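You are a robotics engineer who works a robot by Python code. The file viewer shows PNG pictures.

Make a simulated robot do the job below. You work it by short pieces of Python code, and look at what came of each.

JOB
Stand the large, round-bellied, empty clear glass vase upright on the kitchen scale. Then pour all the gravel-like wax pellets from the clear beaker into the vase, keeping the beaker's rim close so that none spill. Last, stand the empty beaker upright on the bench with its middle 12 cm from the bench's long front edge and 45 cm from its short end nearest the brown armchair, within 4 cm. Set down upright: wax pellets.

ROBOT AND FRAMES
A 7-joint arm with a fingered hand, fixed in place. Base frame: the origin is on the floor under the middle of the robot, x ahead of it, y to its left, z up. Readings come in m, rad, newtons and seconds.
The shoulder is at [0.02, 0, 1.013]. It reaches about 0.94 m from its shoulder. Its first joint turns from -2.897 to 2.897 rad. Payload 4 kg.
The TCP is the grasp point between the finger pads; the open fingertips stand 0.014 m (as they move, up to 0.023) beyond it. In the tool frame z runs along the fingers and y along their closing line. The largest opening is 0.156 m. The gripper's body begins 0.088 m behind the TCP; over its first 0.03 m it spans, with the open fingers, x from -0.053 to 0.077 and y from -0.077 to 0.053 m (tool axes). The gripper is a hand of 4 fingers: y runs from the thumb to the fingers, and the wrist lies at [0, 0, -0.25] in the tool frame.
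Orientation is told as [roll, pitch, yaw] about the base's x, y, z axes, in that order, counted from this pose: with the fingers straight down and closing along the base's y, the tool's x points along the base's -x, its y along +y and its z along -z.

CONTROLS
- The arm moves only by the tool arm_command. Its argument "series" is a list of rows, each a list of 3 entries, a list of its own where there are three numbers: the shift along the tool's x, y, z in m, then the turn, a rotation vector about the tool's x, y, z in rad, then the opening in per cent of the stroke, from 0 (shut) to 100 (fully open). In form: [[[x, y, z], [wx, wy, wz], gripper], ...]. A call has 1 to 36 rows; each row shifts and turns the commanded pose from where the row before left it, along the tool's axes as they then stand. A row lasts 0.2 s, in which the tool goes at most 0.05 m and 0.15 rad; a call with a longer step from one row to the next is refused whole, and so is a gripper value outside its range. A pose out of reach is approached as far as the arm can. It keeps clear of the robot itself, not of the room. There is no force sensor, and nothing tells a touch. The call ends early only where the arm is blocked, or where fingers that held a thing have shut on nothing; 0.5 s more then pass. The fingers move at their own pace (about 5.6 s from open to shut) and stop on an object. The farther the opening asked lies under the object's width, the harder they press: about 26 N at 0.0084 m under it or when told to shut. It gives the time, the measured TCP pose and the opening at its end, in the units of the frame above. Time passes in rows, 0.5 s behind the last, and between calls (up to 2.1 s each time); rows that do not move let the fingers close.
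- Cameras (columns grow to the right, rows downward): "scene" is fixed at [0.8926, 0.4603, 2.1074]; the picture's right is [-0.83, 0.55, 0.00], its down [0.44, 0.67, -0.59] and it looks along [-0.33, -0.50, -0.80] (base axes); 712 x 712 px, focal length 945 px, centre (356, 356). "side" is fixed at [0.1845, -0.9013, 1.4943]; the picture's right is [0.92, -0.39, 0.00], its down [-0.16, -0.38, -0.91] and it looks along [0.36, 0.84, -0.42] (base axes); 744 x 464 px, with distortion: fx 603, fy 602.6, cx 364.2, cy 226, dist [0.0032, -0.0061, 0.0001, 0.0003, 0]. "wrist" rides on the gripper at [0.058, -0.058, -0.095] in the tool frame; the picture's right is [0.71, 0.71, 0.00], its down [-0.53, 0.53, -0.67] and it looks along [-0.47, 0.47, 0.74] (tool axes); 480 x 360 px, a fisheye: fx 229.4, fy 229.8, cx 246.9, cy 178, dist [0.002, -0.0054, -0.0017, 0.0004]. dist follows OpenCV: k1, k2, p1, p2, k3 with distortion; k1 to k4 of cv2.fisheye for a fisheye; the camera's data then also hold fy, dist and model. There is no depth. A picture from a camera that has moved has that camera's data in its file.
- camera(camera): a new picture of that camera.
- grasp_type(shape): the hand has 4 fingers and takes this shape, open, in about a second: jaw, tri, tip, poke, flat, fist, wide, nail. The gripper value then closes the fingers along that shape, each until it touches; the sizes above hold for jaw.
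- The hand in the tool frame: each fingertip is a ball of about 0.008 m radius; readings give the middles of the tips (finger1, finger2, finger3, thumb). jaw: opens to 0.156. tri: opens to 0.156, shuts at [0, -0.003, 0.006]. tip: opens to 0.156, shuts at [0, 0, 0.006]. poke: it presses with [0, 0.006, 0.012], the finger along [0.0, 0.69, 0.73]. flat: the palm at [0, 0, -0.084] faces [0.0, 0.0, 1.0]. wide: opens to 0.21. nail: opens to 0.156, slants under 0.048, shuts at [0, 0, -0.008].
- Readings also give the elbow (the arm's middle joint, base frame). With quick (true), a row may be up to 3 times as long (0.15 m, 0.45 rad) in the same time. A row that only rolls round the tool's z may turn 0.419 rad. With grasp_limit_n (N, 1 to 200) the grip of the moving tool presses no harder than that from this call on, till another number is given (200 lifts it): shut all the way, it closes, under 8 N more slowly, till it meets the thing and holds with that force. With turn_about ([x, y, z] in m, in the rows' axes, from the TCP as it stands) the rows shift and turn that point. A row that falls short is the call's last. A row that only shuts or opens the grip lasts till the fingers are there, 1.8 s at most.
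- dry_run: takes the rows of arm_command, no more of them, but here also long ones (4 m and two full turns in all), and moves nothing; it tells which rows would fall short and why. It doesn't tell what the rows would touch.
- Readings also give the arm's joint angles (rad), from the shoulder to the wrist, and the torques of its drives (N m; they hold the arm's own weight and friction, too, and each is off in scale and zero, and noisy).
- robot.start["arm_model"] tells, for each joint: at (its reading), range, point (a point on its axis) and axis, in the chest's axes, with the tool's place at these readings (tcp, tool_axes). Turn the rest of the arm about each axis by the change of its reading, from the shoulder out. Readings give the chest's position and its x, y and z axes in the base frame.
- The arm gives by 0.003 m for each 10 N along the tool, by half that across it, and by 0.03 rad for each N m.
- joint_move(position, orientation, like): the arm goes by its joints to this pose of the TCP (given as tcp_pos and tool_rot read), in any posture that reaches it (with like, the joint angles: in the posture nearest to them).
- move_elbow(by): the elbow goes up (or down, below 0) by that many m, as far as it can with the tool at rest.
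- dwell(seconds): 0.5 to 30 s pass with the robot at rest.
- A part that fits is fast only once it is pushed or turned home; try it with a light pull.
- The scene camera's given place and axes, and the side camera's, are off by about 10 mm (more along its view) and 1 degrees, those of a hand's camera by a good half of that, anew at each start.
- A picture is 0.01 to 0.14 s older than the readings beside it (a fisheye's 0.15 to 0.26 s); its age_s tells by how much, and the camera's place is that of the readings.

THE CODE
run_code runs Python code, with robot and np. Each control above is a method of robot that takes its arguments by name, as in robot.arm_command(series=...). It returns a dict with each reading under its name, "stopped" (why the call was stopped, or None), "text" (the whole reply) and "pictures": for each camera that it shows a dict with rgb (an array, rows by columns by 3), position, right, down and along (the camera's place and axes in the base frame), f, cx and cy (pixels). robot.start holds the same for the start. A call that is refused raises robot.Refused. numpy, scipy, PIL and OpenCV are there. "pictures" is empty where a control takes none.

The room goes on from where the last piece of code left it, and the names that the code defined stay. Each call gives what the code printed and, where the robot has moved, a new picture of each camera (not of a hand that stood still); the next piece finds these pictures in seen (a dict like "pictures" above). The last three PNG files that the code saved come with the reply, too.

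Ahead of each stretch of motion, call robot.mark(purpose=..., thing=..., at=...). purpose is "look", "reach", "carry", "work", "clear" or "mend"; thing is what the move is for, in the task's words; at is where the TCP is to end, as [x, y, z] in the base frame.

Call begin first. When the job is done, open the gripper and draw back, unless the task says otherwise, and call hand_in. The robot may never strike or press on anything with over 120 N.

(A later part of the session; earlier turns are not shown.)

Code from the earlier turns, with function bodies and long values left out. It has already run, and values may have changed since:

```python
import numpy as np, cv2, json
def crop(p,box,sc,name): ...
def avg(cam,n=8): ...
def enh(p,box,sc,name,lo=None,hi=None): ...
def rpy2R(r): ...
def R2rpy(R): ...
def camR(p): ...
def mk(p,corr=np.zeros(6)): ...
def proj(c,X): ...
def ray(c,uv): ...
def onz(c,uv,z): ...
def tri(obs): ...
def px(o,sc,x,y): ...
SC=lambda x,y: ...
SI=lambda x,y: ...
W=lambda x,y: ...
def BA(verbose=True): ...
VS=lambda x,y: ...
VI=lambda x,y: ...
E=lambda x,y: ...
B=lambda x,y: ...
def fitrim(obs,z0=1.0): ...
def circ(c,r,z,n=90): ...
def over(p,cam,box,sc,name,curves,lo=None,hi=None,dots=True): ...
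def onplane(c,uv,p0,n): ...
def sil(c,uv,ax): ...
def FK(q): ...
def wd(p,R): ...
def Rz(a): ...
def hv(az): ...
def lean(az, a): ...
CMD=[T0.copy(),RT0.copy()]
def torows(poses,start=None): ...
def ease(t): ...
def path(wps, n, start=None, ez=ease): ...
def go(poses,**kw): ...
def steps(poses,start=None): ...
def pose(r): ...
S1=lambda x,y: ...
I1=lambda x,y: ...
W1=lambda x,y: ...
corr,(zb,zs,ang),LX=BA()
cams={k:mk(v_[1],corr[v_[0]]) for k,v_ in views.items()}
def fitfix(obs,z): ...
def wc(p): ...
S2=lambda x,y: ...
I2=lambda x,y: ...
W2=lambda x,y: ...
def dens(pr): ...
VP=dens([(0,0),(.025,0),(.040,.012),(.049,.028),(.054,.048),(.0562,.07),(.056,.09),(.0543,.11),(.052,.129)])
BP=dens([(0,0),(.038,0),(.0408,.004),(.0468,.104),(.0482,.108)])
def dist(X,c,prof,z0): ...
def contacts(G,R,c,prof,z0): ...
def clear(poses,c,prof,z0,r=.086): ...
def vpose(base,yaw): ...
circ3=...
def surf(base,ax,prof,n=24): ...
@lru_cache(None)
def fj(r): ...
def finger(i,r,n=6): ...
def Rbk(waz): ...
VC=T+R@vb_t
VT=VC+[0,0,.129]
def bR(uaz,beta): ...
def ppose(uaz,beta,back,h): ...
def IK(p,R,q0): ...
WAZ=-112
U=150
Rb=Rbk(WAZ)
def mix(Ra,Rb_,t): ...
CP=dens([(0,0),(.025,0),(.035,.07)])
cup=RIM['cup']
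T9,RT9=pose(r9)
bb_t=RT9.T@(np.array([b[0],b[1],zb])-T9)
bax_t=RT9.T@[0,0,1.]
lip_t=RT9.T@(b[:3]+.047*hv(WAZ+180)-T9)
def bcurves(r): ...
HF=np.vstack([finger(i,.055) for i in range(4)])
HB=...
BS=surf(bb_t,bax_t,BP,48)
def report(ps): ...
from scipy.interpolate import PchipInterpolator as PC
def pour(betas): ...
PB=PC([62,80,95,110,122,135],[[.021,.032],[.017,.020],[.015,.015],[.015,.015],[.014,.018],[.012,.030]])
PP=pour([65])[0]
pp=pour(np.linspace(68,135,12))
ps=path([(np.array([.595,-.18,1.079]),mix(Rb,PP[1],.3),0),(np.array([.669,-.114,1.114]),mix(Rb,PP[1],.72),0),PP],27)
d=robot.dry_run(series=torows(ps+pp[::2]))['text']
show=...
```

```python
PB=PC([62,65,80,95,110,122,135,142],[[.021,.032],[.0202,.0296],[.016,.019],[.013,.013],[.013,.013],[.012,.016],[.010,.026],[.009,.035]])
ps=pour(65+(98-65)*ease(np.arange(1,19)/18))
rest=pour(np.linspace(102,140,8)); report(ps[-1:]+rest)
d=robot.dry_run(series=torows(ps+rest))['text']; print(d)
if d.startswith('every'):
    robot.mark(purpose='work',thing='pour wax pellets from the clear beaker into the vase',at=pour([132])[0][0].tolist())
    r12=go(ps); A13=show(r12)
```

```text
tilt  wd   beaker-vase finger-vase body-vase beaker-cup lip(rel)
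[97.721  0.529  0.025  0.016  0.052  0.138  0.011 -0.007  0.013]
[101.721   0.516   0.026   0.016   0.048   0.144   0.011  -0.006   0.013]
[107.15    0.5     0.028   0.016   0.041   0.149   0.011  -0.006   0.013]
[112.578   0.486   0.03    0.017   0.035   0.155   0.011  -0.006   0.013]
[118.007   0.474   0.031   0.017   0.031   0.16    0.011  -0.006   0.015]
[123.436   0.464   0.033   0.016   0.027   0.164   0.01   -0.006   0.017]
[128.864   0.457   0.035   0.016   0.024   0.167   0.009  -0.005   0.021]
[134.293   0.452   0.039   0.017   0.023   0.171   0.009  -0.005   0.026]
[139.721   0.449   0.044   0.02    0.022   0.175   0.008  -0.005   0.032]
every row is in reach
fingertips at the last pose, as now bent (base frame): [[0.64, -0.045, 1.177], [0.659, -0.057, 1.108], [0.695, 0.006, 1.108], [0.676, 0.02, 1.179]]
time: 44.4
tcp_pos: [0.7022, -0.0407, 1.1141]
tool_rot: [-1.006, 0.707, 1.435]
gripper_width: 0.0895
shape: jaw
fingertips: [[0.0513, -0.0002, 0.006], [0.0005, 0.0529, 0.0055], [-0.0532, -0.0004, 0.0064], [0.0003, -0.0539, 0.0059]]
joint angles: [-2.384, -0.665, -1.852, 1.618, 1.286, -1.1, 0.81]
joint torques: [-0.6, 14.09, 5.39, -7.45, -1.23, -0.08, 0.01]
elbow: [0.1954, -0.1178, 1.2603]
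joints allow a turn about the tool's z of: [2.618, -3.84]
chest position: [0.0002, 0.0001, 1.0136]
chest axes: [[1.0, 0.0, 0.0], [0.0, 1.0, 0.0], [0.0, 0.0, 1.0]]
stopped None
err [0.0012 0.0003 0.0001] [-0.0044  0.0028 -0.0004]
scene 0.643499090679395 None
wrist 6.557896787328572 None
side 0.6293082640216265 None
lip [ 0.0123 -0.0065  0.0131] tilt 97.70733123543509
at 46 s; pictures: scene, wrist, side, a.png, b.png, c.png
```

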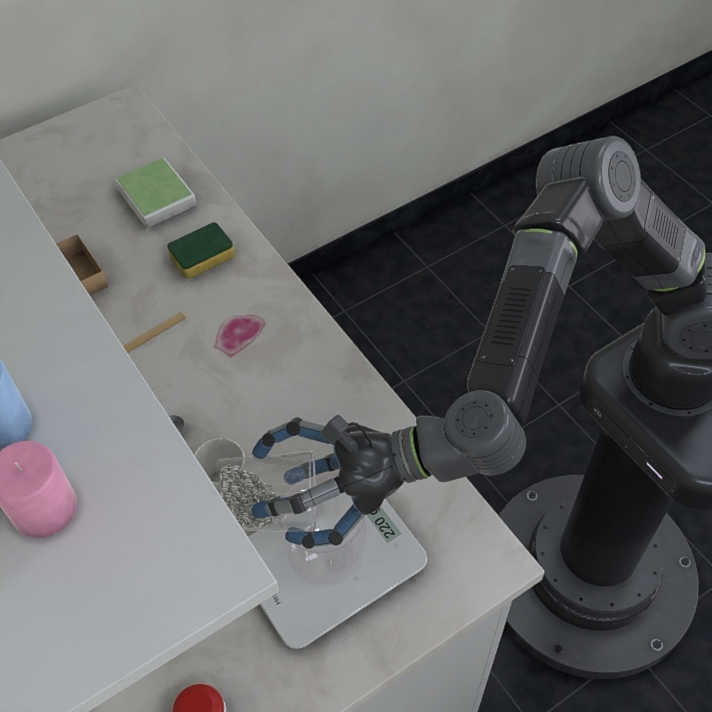

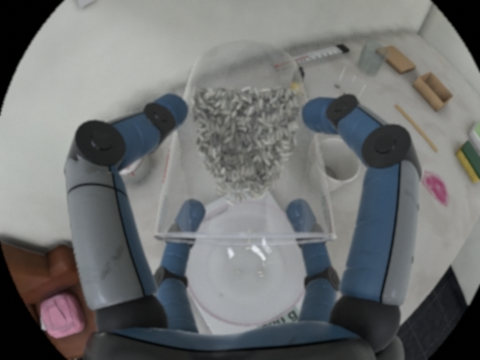

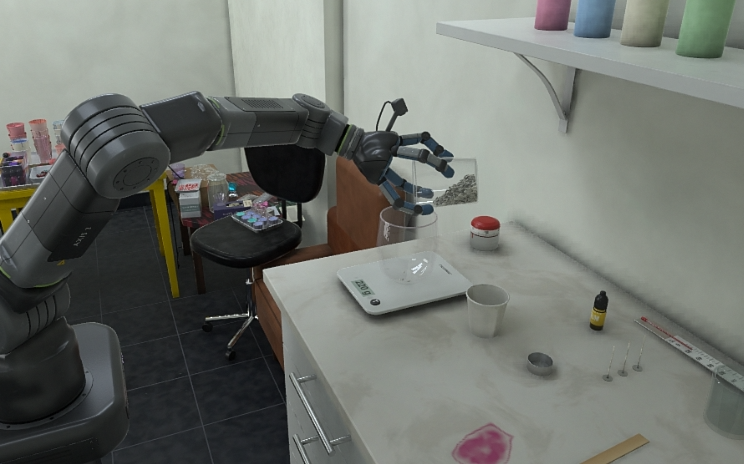

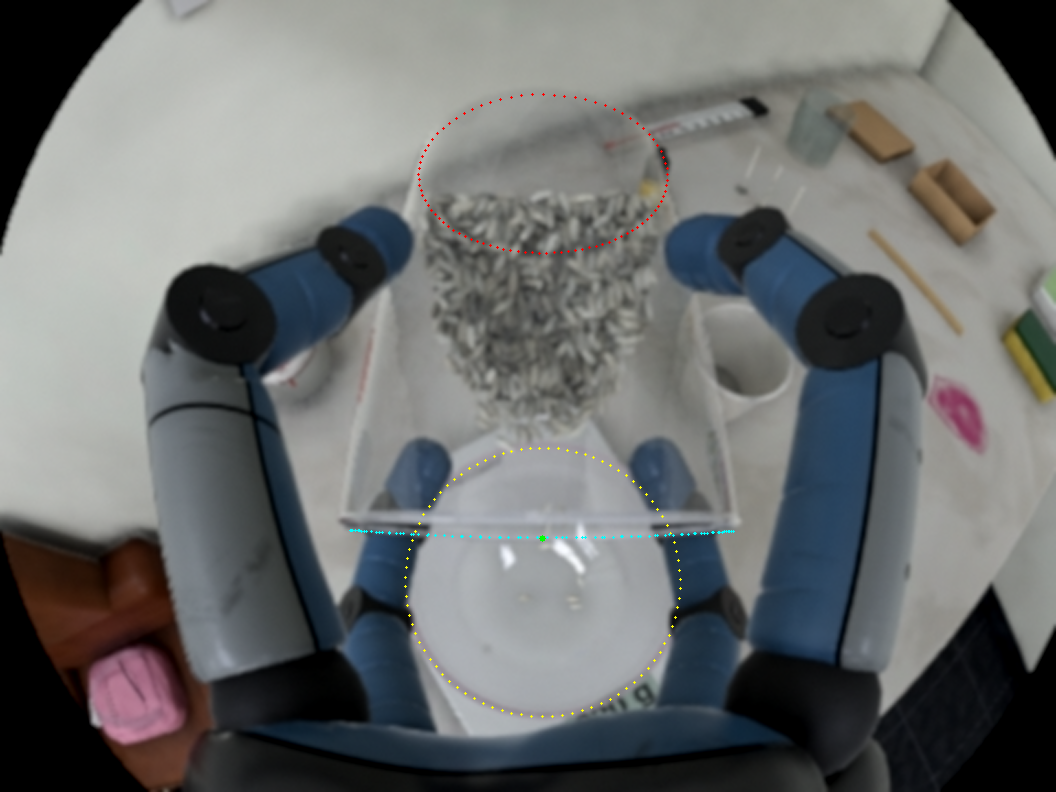

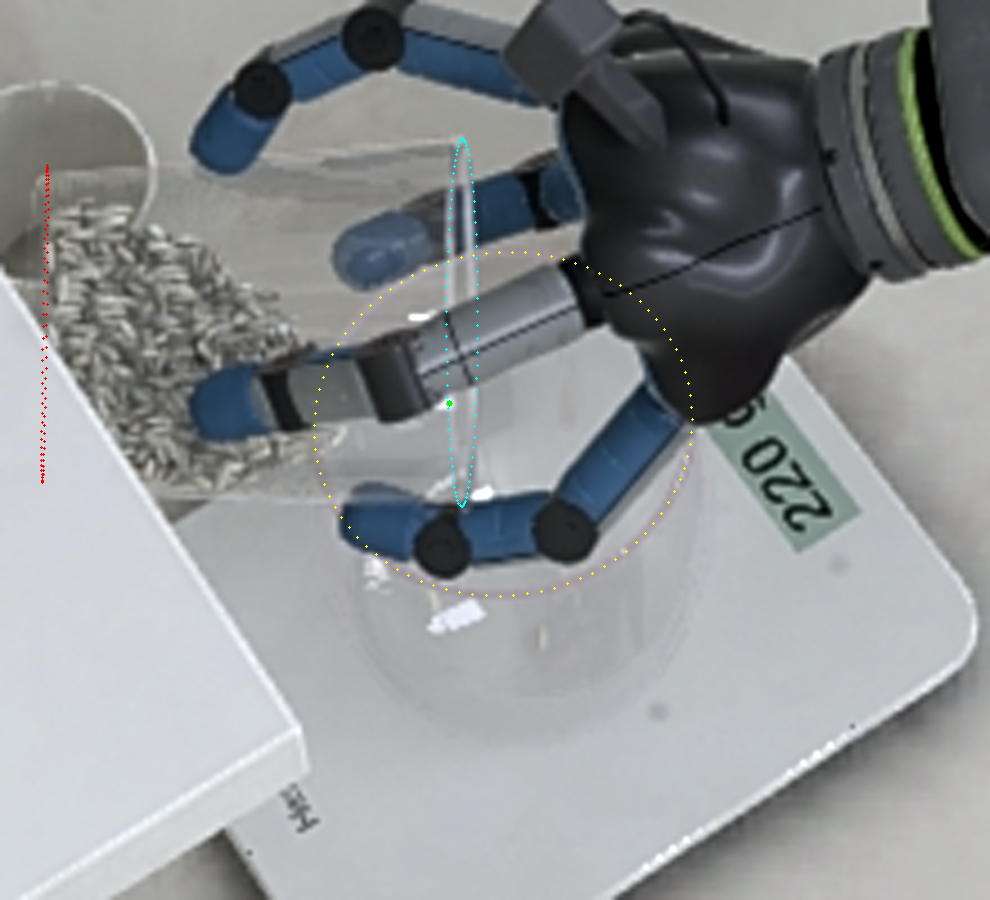

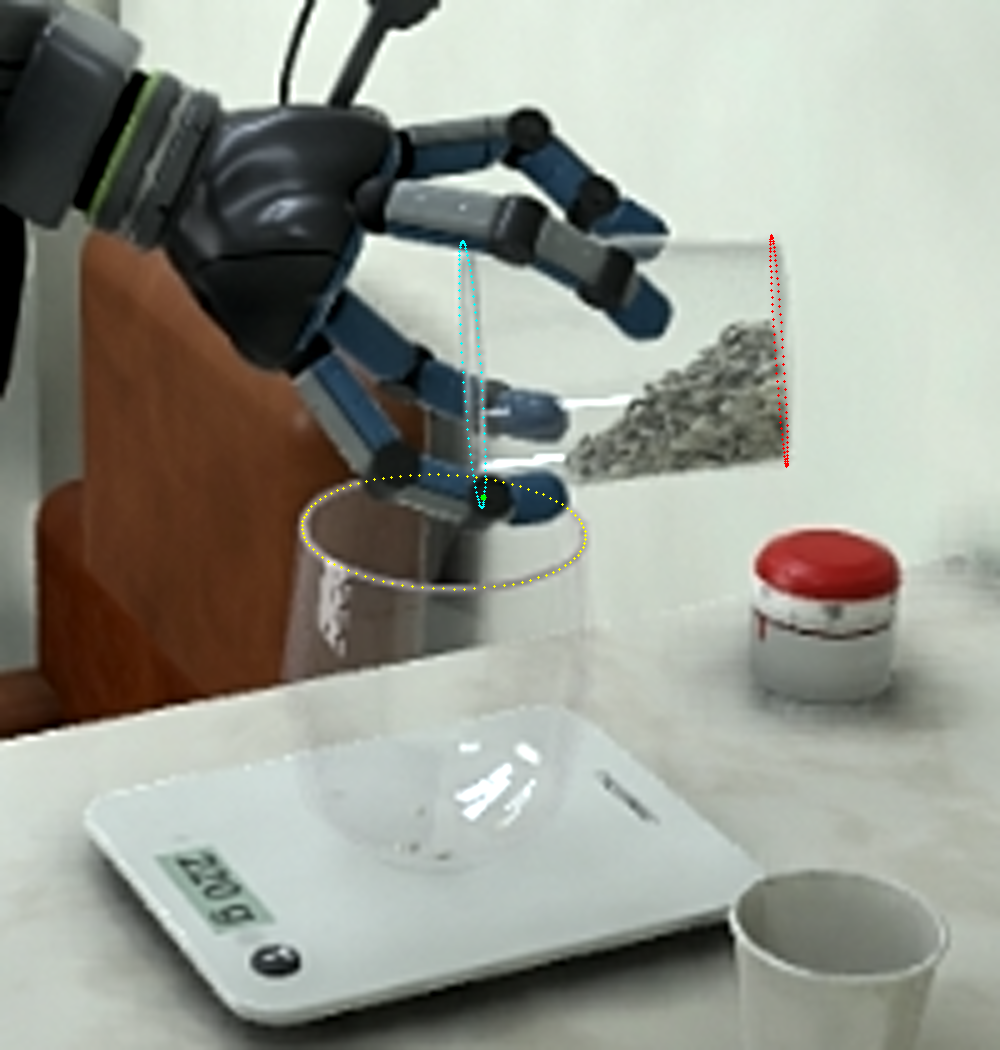

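```python
ps=pour(np.linspace(98,113,20)[1:])
r13=go(ps); A14=show(r13)
```

```text
time: 49.9
tcp_pos: [0.6895, -0.0343, 1.1216]
tool_rot: [-1.349, 0.777, 1.205]
gripper_width: 0.0891
shape: jaw
fingertips: [[0.0513, -0.0002, 0.006], [-0.0011, 0.0514, 0.0057], [-0.0519, -0.0012, 0.0055], [0.0003, -0.0539, 0.0059]]
joint angles: [-2.4, -0.609, -1.934, 1.801, 0.955, -1.159, 1.147]
joint torques: [-0.47, 13.29, 4.74, -7.27, -1.22, -0.54, 0.03]
elbow: [0.1895, -0.1039, 1.2713]
joints allow a turn about the tool's z of: [2.443, -4.189]
chest position: [0.0002, 0.0001, 1.0136]
chest axes: [[1.0, 0.0, 0.0], [0.0, 1.0, 0.0], [0.0, 0.0, 1.0]]
stopped None
err [ 0.0011 -0.0006  0.001 ] [-0.0032  0.0023  0.0016]
scene 0.7404240564841317 None
wrist 3.678970783622374 None
side 0.6297767424776671 None
lip [ 0.0122 -0.0073  0.0143] tilt 112.69689315062129
at 52 s; pictures: scene, wrist, side, a.png, b.png, c.png
```

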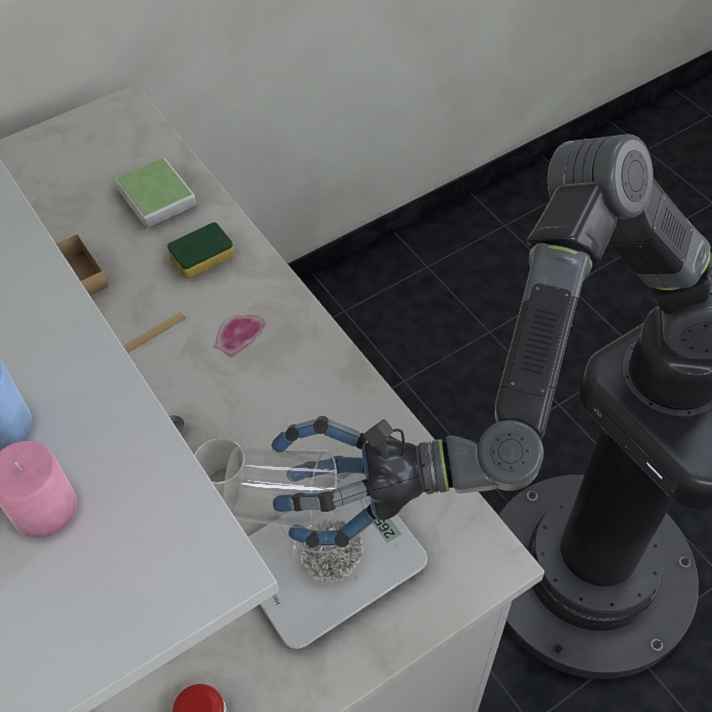

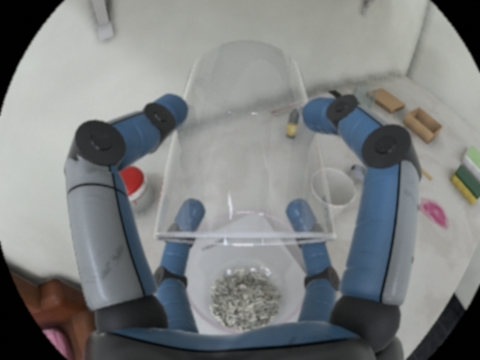

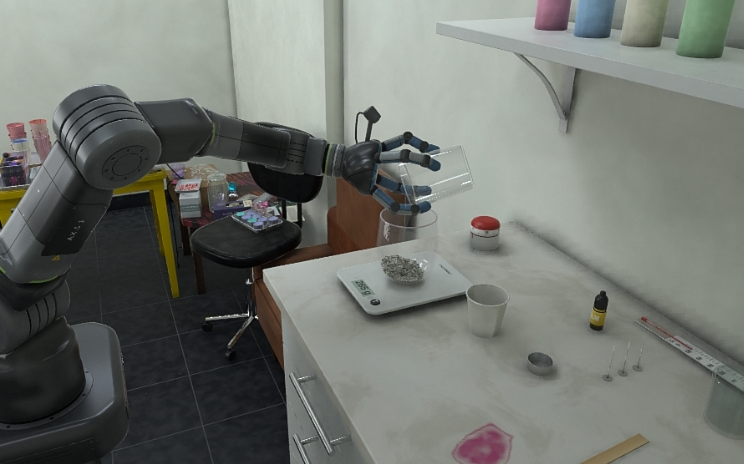

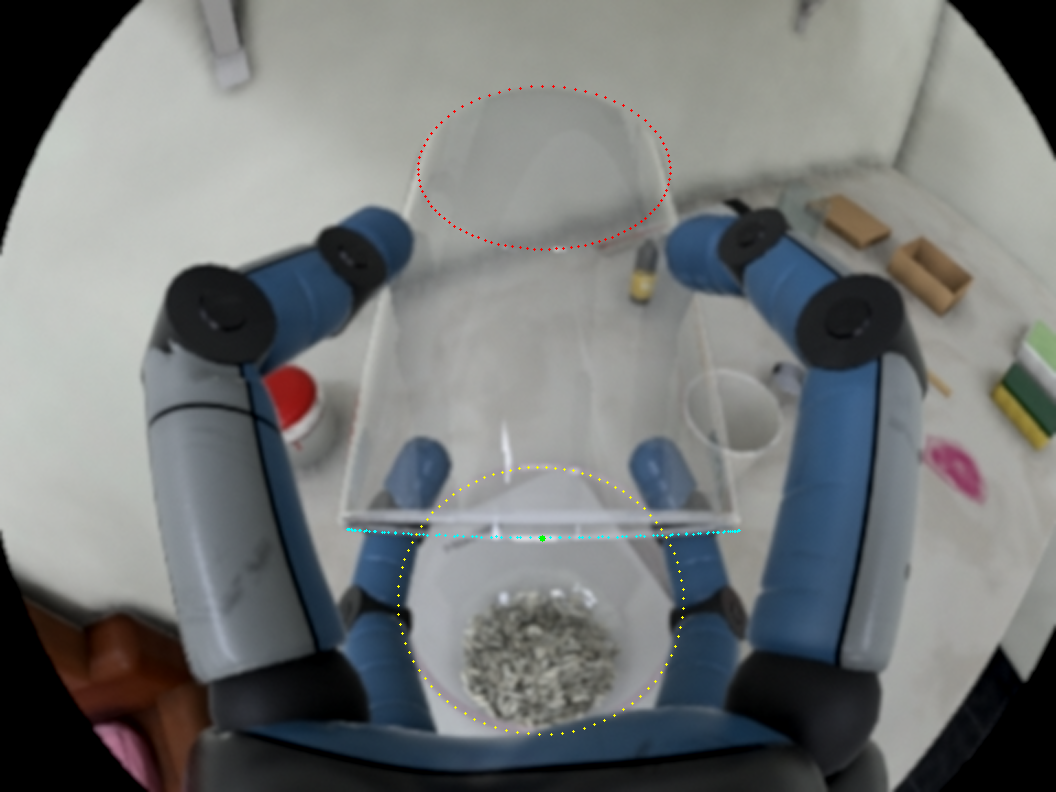

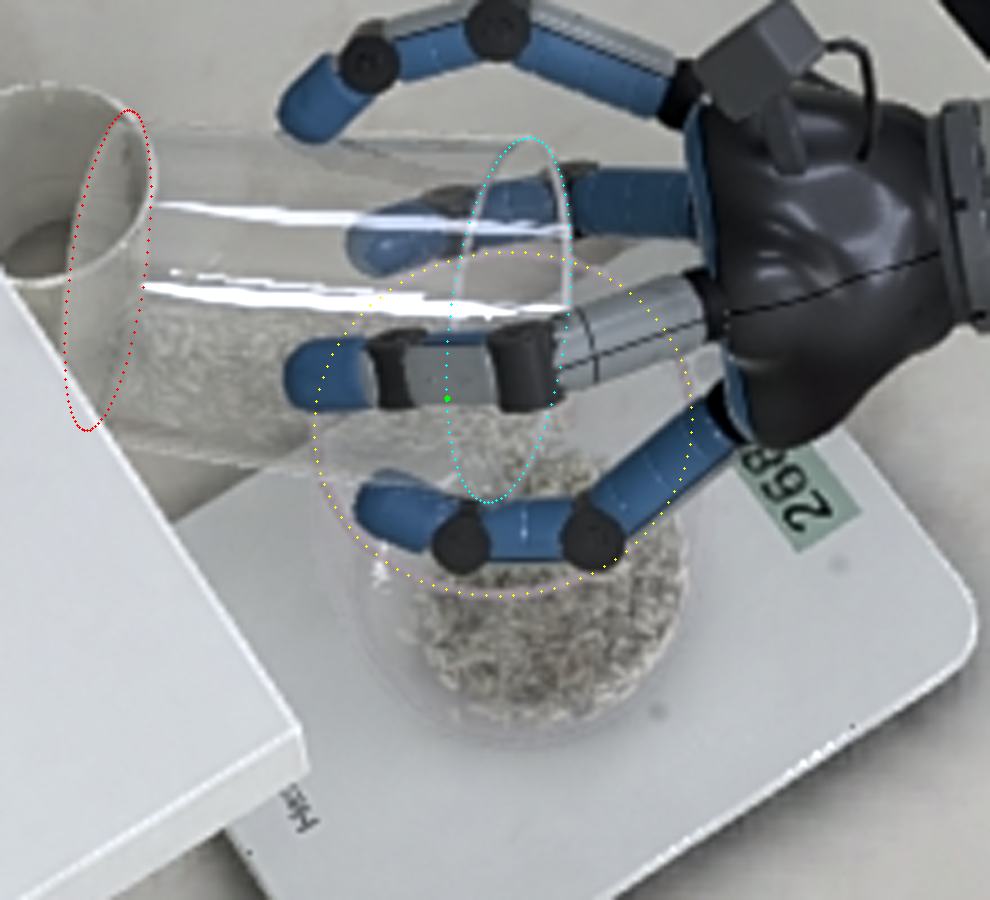

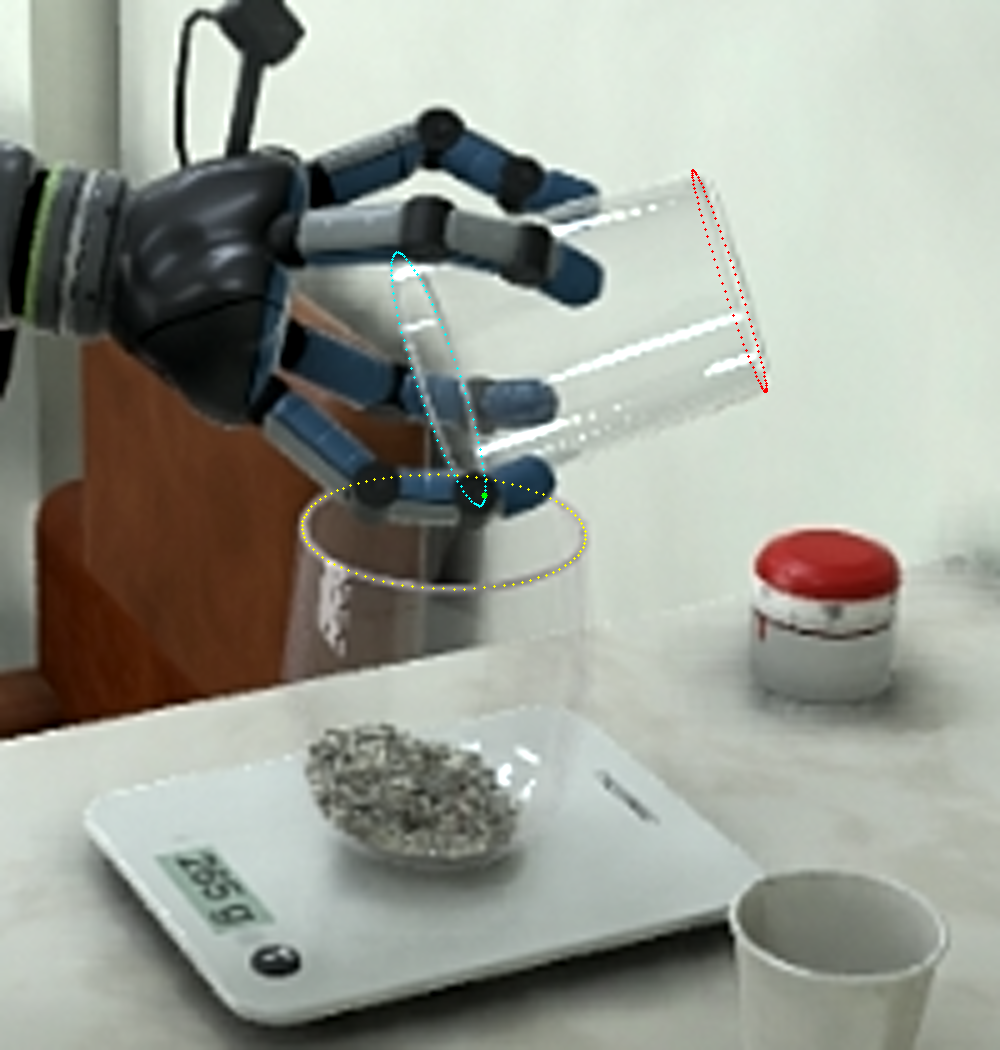

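```python
A15={c:avg(c,6 if c!='wrist' else 12) for c in ['scene','wrist','side']}
enh(A15['wrist'],(140,30,350,270),4.4,'a.png',70,230)
enh(A15['scene'],(210,420,450,660),4.4,'b.png',60,200)
enh(A15['side'],(385,135,485,225),10,'c.png',100,230)
```

```text
scene 0.6635691117056723 None
wrist 5.888315470163088 None
side 0.6910614862722391 None
at 52 s; pictures: a.png, b.png, c.png
```

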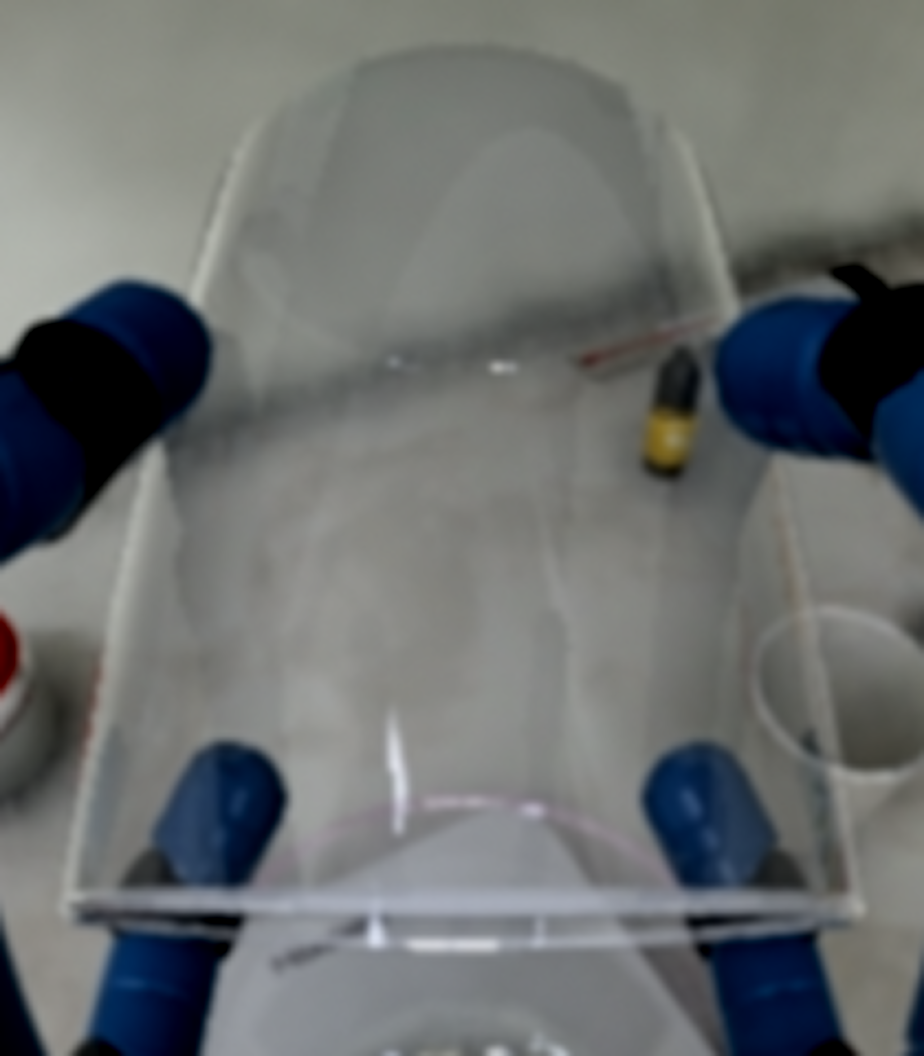

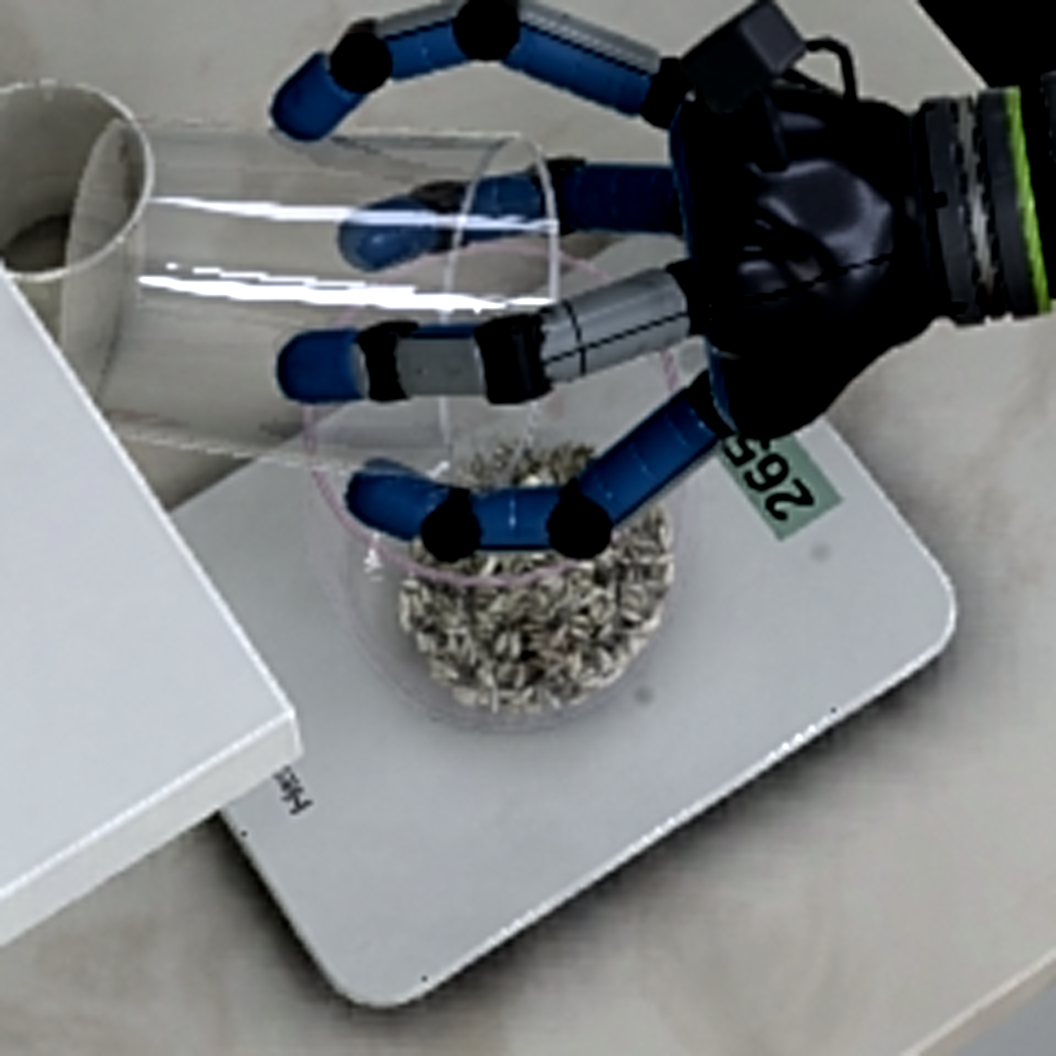

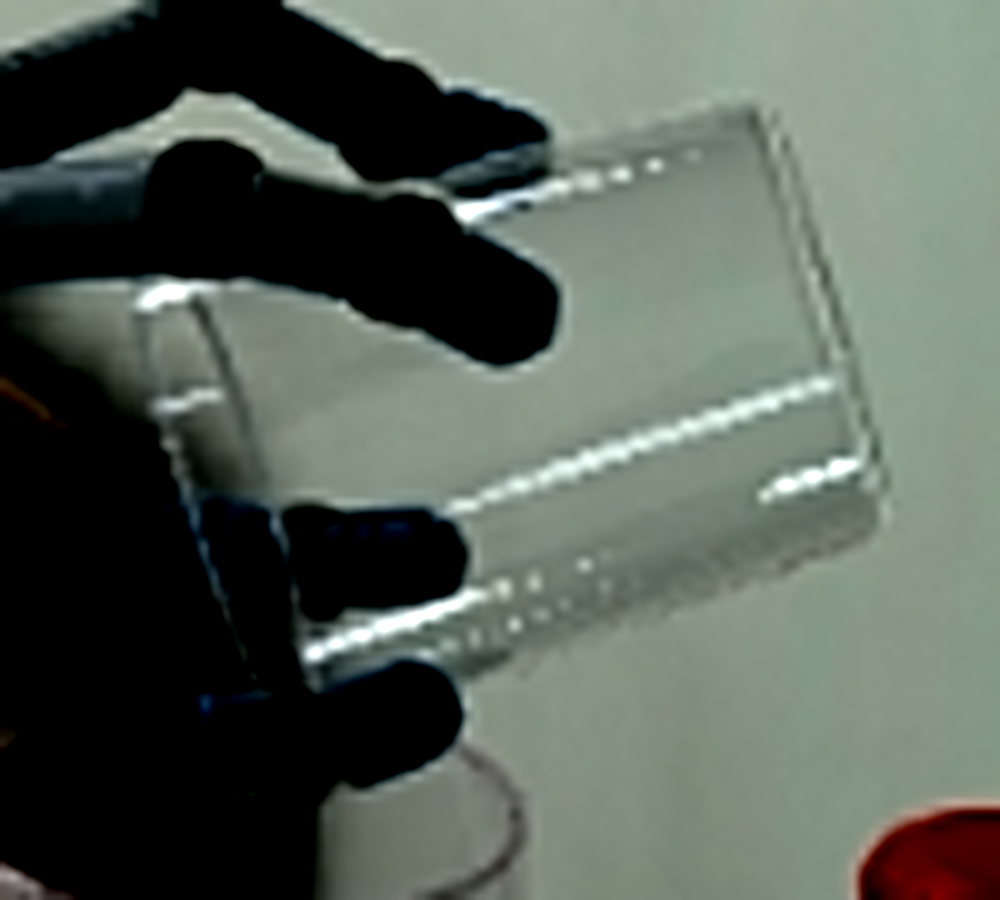

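```python
TG=LX['corner']+.12*np.array([np.cos(ang),np.sin(ang),0])-.45*np.array([-np.sin(ang),np.cos(ang),0]); TG[2]=zb; print(TG)
# the beaker settled about 2.7 deg toward the tool axis when gripped
Rset=RT9.T@lean(WAZ,2.7)@RT9; piv=np.array([0,0,.006])
bb0,bax0,lip0=bb_t.copy(),bax_t.copy(),lip_t.copy()
bb_t=piv+Rset@(bb0-piv)+.001*bax0; bax_t=Rset@bax0; lip_t=piv+Rset@(lip0-piv)+.001*bax0
BS=surf(bb_t,bax_t,BP,48)
Rp=bR(62,2.9); print(Rp@bax_t)
Gp=TG-Rp@bb_t-[.0015,.0007,0]
Rc=CMD[1]
ps=path([(np.array([.675,-.09,1.135]),mix(Rc,Rp,.27),0),(np.array([.60,-.21,1.09]),mix(Rc,Rp,.70),0),(Gp+[.003,.008,.05],mix(Rc,Rp,.985),0),(Gp+[0,0,.015],Rp,0)],34)
report(ps[1::2]); print(steps(ps))
print(robot.dry_run(series=torows(ps+[(Gp,Rp,0)]))['text'])
cv=bcurves(r13)
over(A15['wrist'],wc(A15['wrist']),(140,30,350,270),4,'a.png',cv,70,230)
over(A15['scene'],cams['scene'],(210,420,360,550),6,'b.png',cv,60,200)
over(A15['side'],cams['side'],(385,135,485,225),9,'c.png',cv,60,230)
```

```text
[ 0.55158384 -0.29734162  0.9017253 ]
[-0.00044853 -0.00131612  0.99999903]
tilt  wd   beaker-vase finger-vase body-vase beaker-cup lip(rel)
[109.059   0.489   0.032   0.017   0.038   0.153   0.008  -0.005   0.015]
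[106.134   0.497   0.032   0.019   0.045   0.151   0.006  -0.007   0.019]
[101.199   0.511   0.034   0.022   0.056   0.144   0.004  -0.011   0.026]
[94.343  0.529  0.037  0.027  0.071  0.134 -0.    -0.017  0.034]
[85.929  0.551  0.041  0.034  0.087  0.121 -0.005 -0.026  0.043]
[76.523  0.571  0.045  0.042  0.101  0.108 -0.011 -0.039  0.05 ]
[66.461  0.587  0.052  0.054  0.114  0.093 -0.022 -0.057  0.054]
[56.088  0.598  0.064  0.066  0.127  0.079 -0.036 -0.079  0.055]
[45.667  0.608  0.081  0.081  0.142  0.07  -0.05  -0.104  0.053]
[35.401  0.62   0.103  0.103  0.161  0.068 -0.061 -0.13   0.05 ]
[24.573  0.635  0.128  0.13   0.185  0.075 -0.07  -0.158  0.047]
[14.316  0.648  0.154  0.157  0.21   0.088 -0.078 -0.186  0.041]
[ 6.753  0.656  0.174  0.174  0.23   0.101 -0.084 -0.209  0.03 ]
[ 2.509  0.658  0.187  0.185  0.242  0.111 -0.088 -0.224  0.016]
[ 0.78   0.657  0.194  0.191  0.246  0.114 -0.089 -0.232 -0.002]
[ 0.108  0.654  0.196  0.194  0.246  0.116 -0.09  -0.236 -0.018]
[ 0.08   0.653  0.197  0.195  0.247  0.117 -0.09  -0.237 -0.024]
(np.float64(0.017672482782811735), np.float64(0.10805554328431327))
every row is in reach
fingertips at the last pose, as now bent (base frame): [[0.508, -0.307, 0.95], [0.537, -0.251, 0.985], [0.602, -0.286, 0.985], [0.572, -0.344, 0.949]]
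at 52 s; pictures: scene, wrist, side, a.png, b.png, c.png
```

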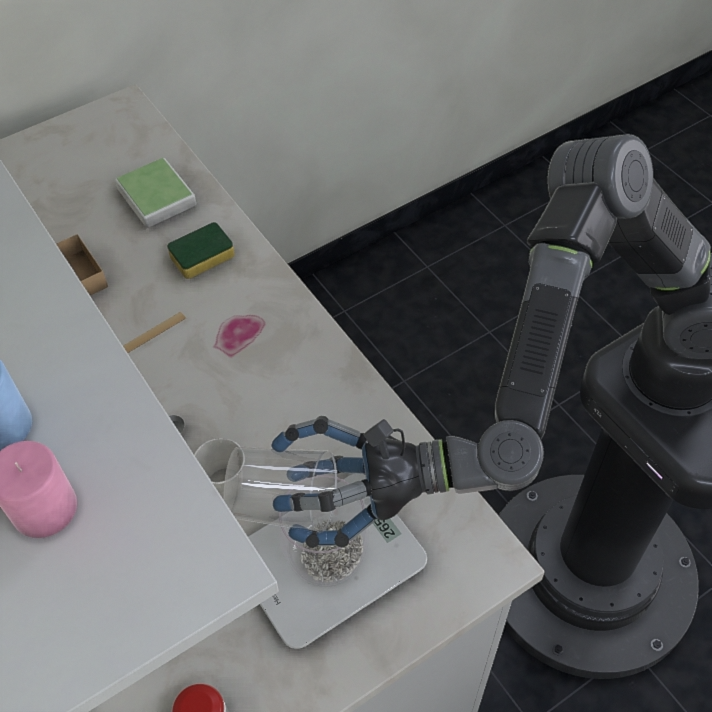

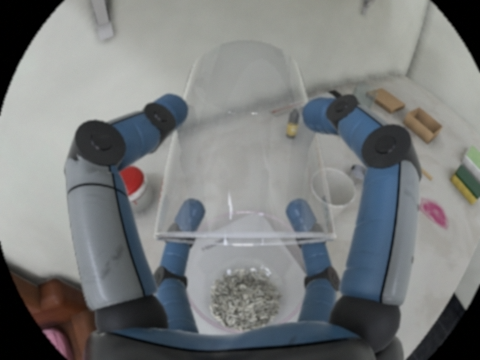

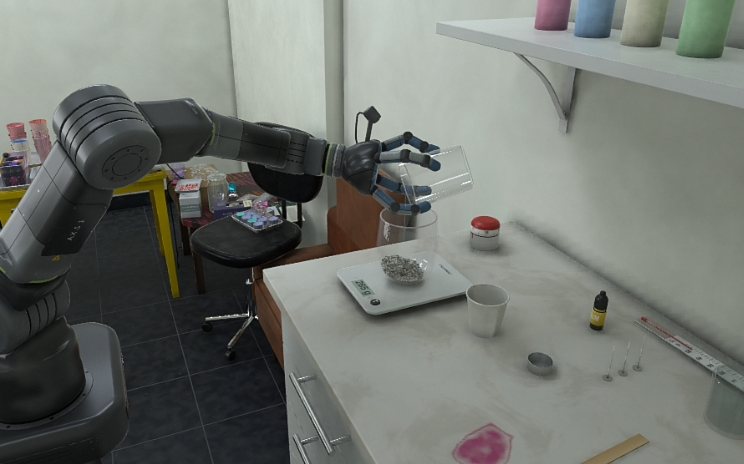

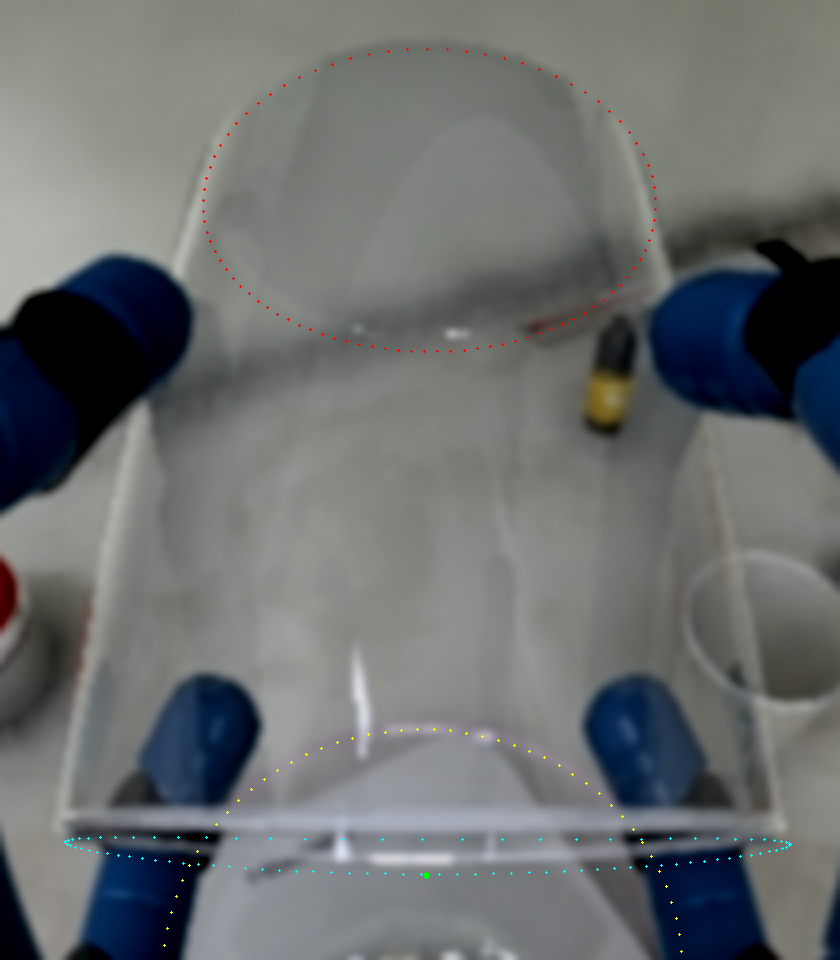

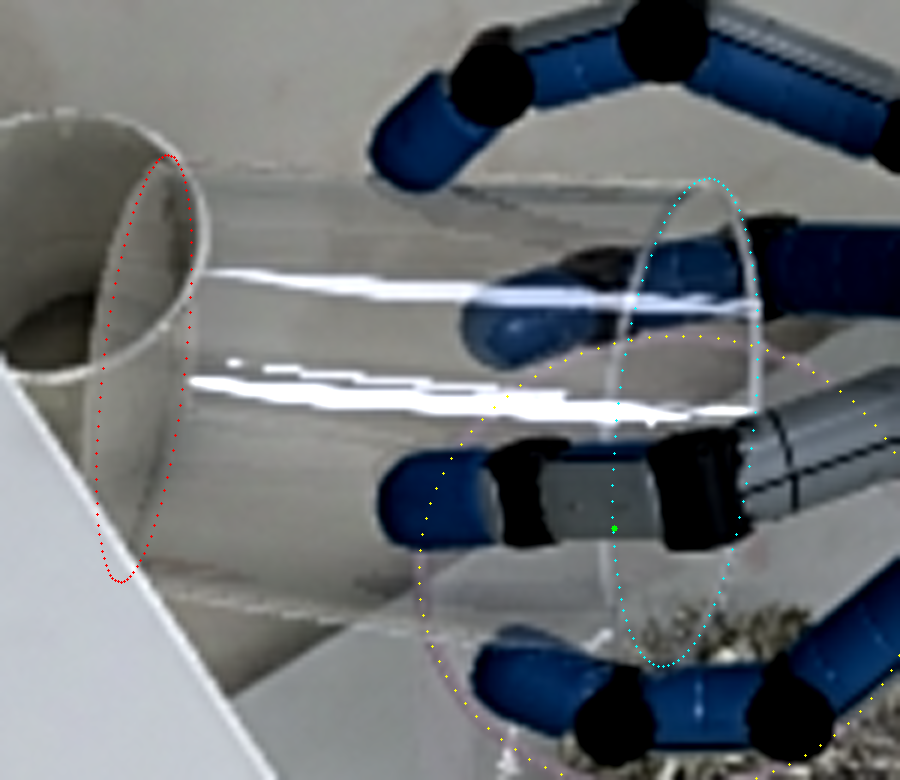

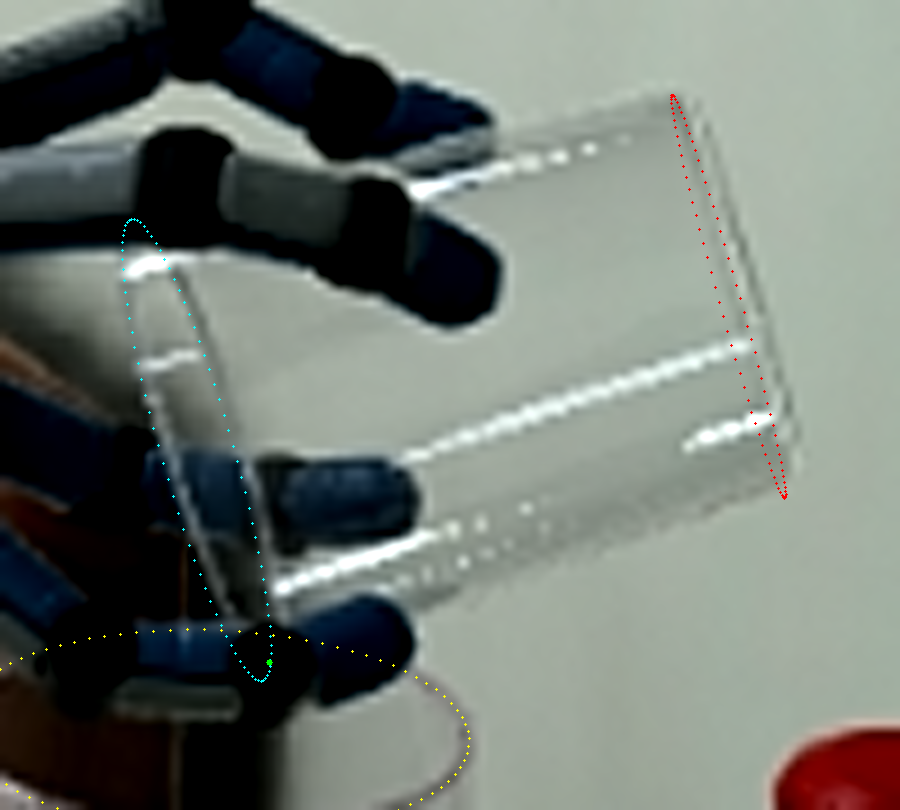

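```python
Rp=bR(62,2.5); Gp=TG-Rp@bb_t-[.0015,.0007,0]
ps=path([(np.array([.675,-.09,1.135]),mix(Rc,Rp,.27),0),(np.array([.60,-.21,1.09]),mix(Rc,Rp,.70),0),(Gp+[.003,.008,.05],mix(Rc,Rp,.985),0),(Gp+[0,0,.015],Rp,0)],32)
print(steps(ps),Gp)
robot.mark(purpose='carry',thing='empty clear beaker',at=Gp.tolist())
r14=go(ps)
A16={c:avg(c,6) for c in ['scene','wrist']}
cv=bcurves(r14)+[TG[None]]
over(A16['wrist'],wc(A16['wrist']),(0,0,480,360),2.2,'a.png',cv,20,230)
over(A16['scene'],cams['scene'],(210,290,370,430),6,'b.png',cv,20,200)
T,R=pose(r14); print(T+R@bb_t,R@bax_t)
```

```text
(np.float64(0.01877589960264804), np.float64(0.1145834445246539)) [ 0.55050291 -0.29898297  0.97194102]
time: 58.6
tcp_pos: [0.5537, -0.2982, 0.9886]
tool_rot: [0.371, -0.361, 0.232]
gripper_width: 0.0891
shape: jaw
fingertips: [[0.0513, -0.0002, 0.006], [-0.0011, 0.0514, 0.0057], [-0.0519, -0.0012, 0.0055], [0.0003, -0.0539, 0.0059]]
joint angles: [-1.932, -1.239, -1.557, 0.902, 2.325, -1.649, 1.068]
joint torques: [0.35, 19.82, 6.61, -1.79, 0.55, 0.33, -0.05]
elbow: [0.1656, -0.2724, 1.1225]
joints allow a turn about the tool's z of: [2.094, -4.189]
chest position: [0.0002, 0.0001, 1.0136]
chest axes: [[1.0, 0.0, 0.0], [0.0, 1.0, 0.0], [0.0, 0.0, 1.0]]
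stopped None
err [0.0032 0.0008 0.0017] [-0.0075 -0.0073  0.0011]
scene 0.6626322385203256 None
wrist 3.966859288436157 None
[ 0.55378939 -0.29778534  0.918378  ] [-0.01097349  0.00000906  0.99993979]
at 59 s; pictures: scene, wrist, side, a.png, b.png
```

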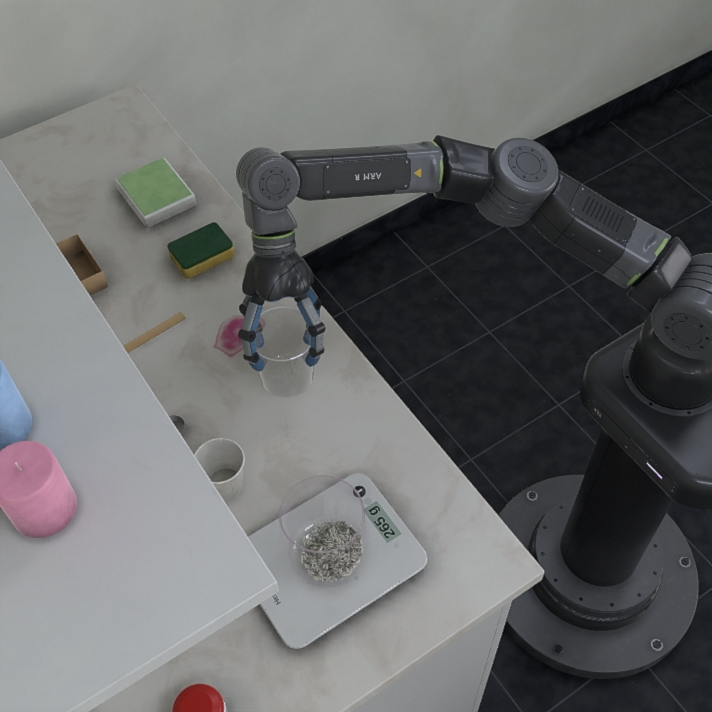

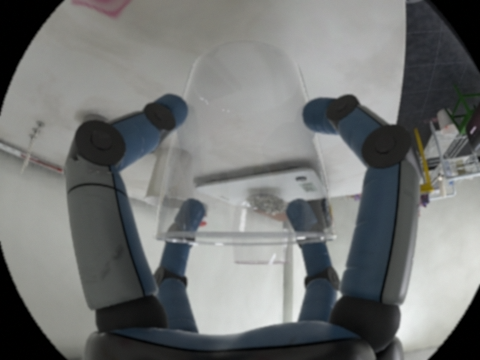

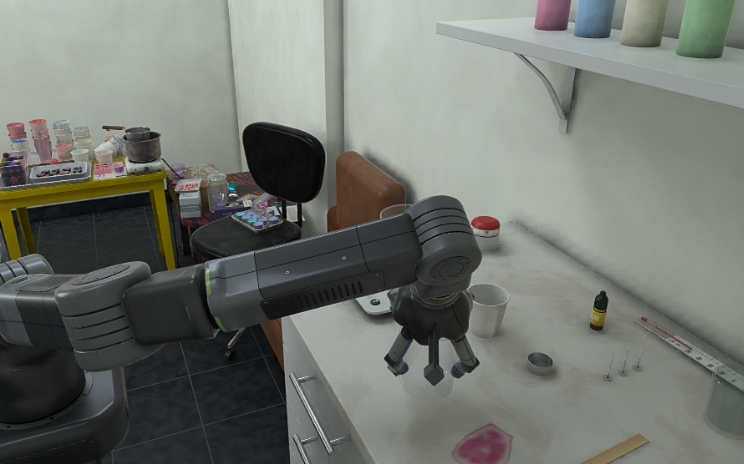

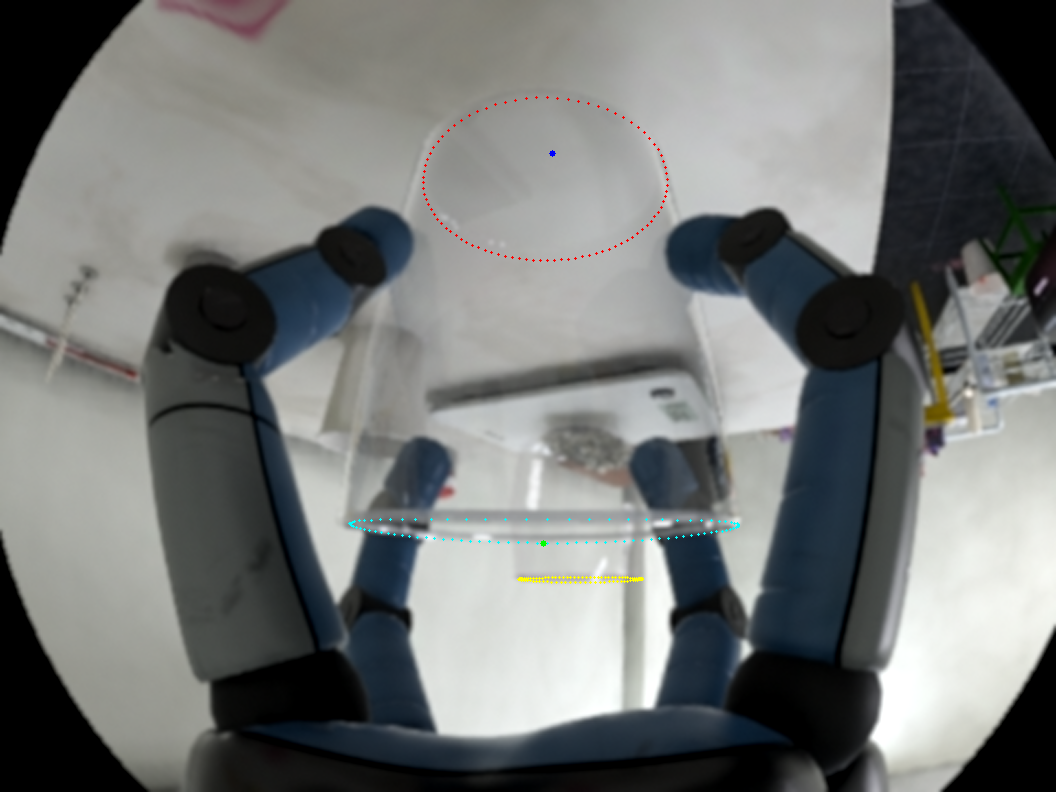

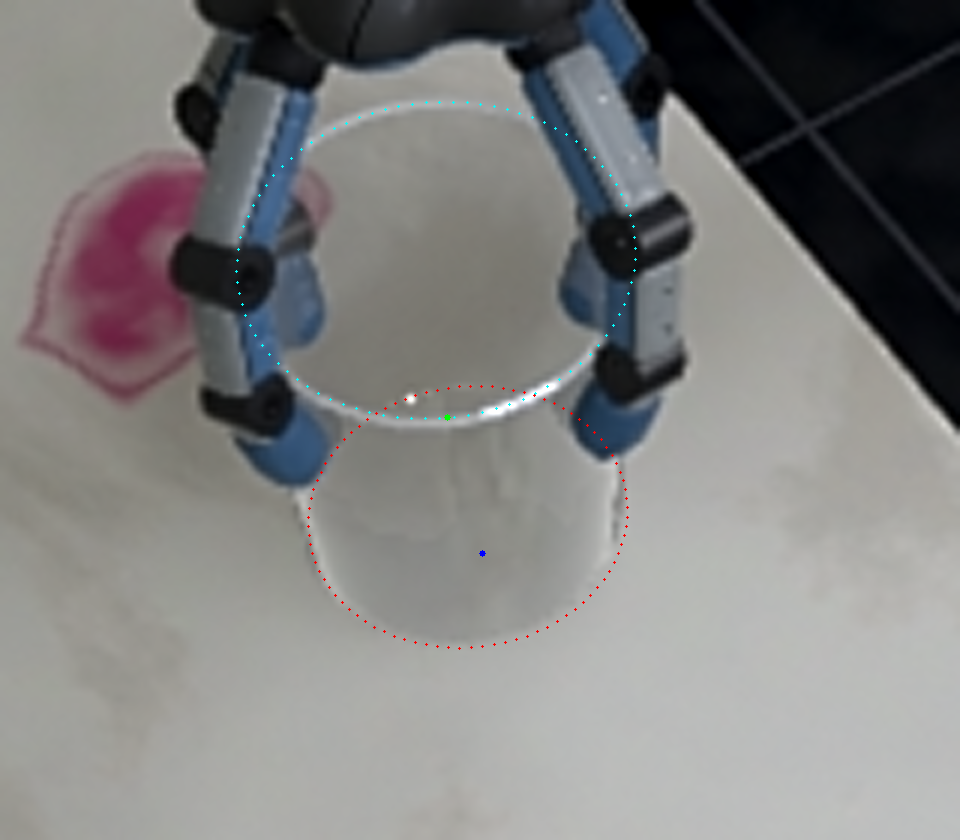

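```python
Rp2=lean(0,.6)@Rp
r15=go(path([(Gp+[-.0015,0,-.0018],Rp2,0)],6))
T,R=pose(r15); print(T+R@bb_t,R@bax_t)
A17={c:avg(c,4) for c in ['wrist']}
over(A17['wrist'],wc(A17['wrist']),(0,0,480,360),2.2,'a.png',bcurves(r15)+[TG[None]],20,230)
```

```text
time: 60.2
tcp_pos: [0.5503, -0.2991, 0.9725]
tool_rot: [0.385, -0.349, 0.228]
gripper_width: 0.089
shape: jaw
fingertips: [[0.0513, -0.0002, 0.006], [-0.0011, 0.0514, 0.0057], [-0.0519, -0.0012, 0.0055], [0.0003, -0.0539, 0.0059]]
joint angles: [-1.922, -1.262, -1.562, 0.922, 2.32, -1.639, 1.068]
joint torques: [-0.5, 18.23, 5.27, -1.28, 0.23, -0.18, -0.05]
elbow: [0.165, -0.2756, 1.1092]
joints allow a turn about the tool's z of: [2.094, -4.014]
chest position: [0.0002, 0.0001, 1.0136]
chest axes: [[1.0, 0.0, 0.0], [0.0, 1.0, 0.0], [0.0, 0.0, 1.0]]
stopped None
err [ 0.0013 -0.0001  0.0024] [ 0.0026 -0.0031  0.002 ]
[ 0.54935819 -0.29798033  0.90229196] [ 0.00370686 -0.01003951  0.99994273]
wrist 6.442060783633493 None
at 60 s; pictures: scene, wrist, side, a.png
```

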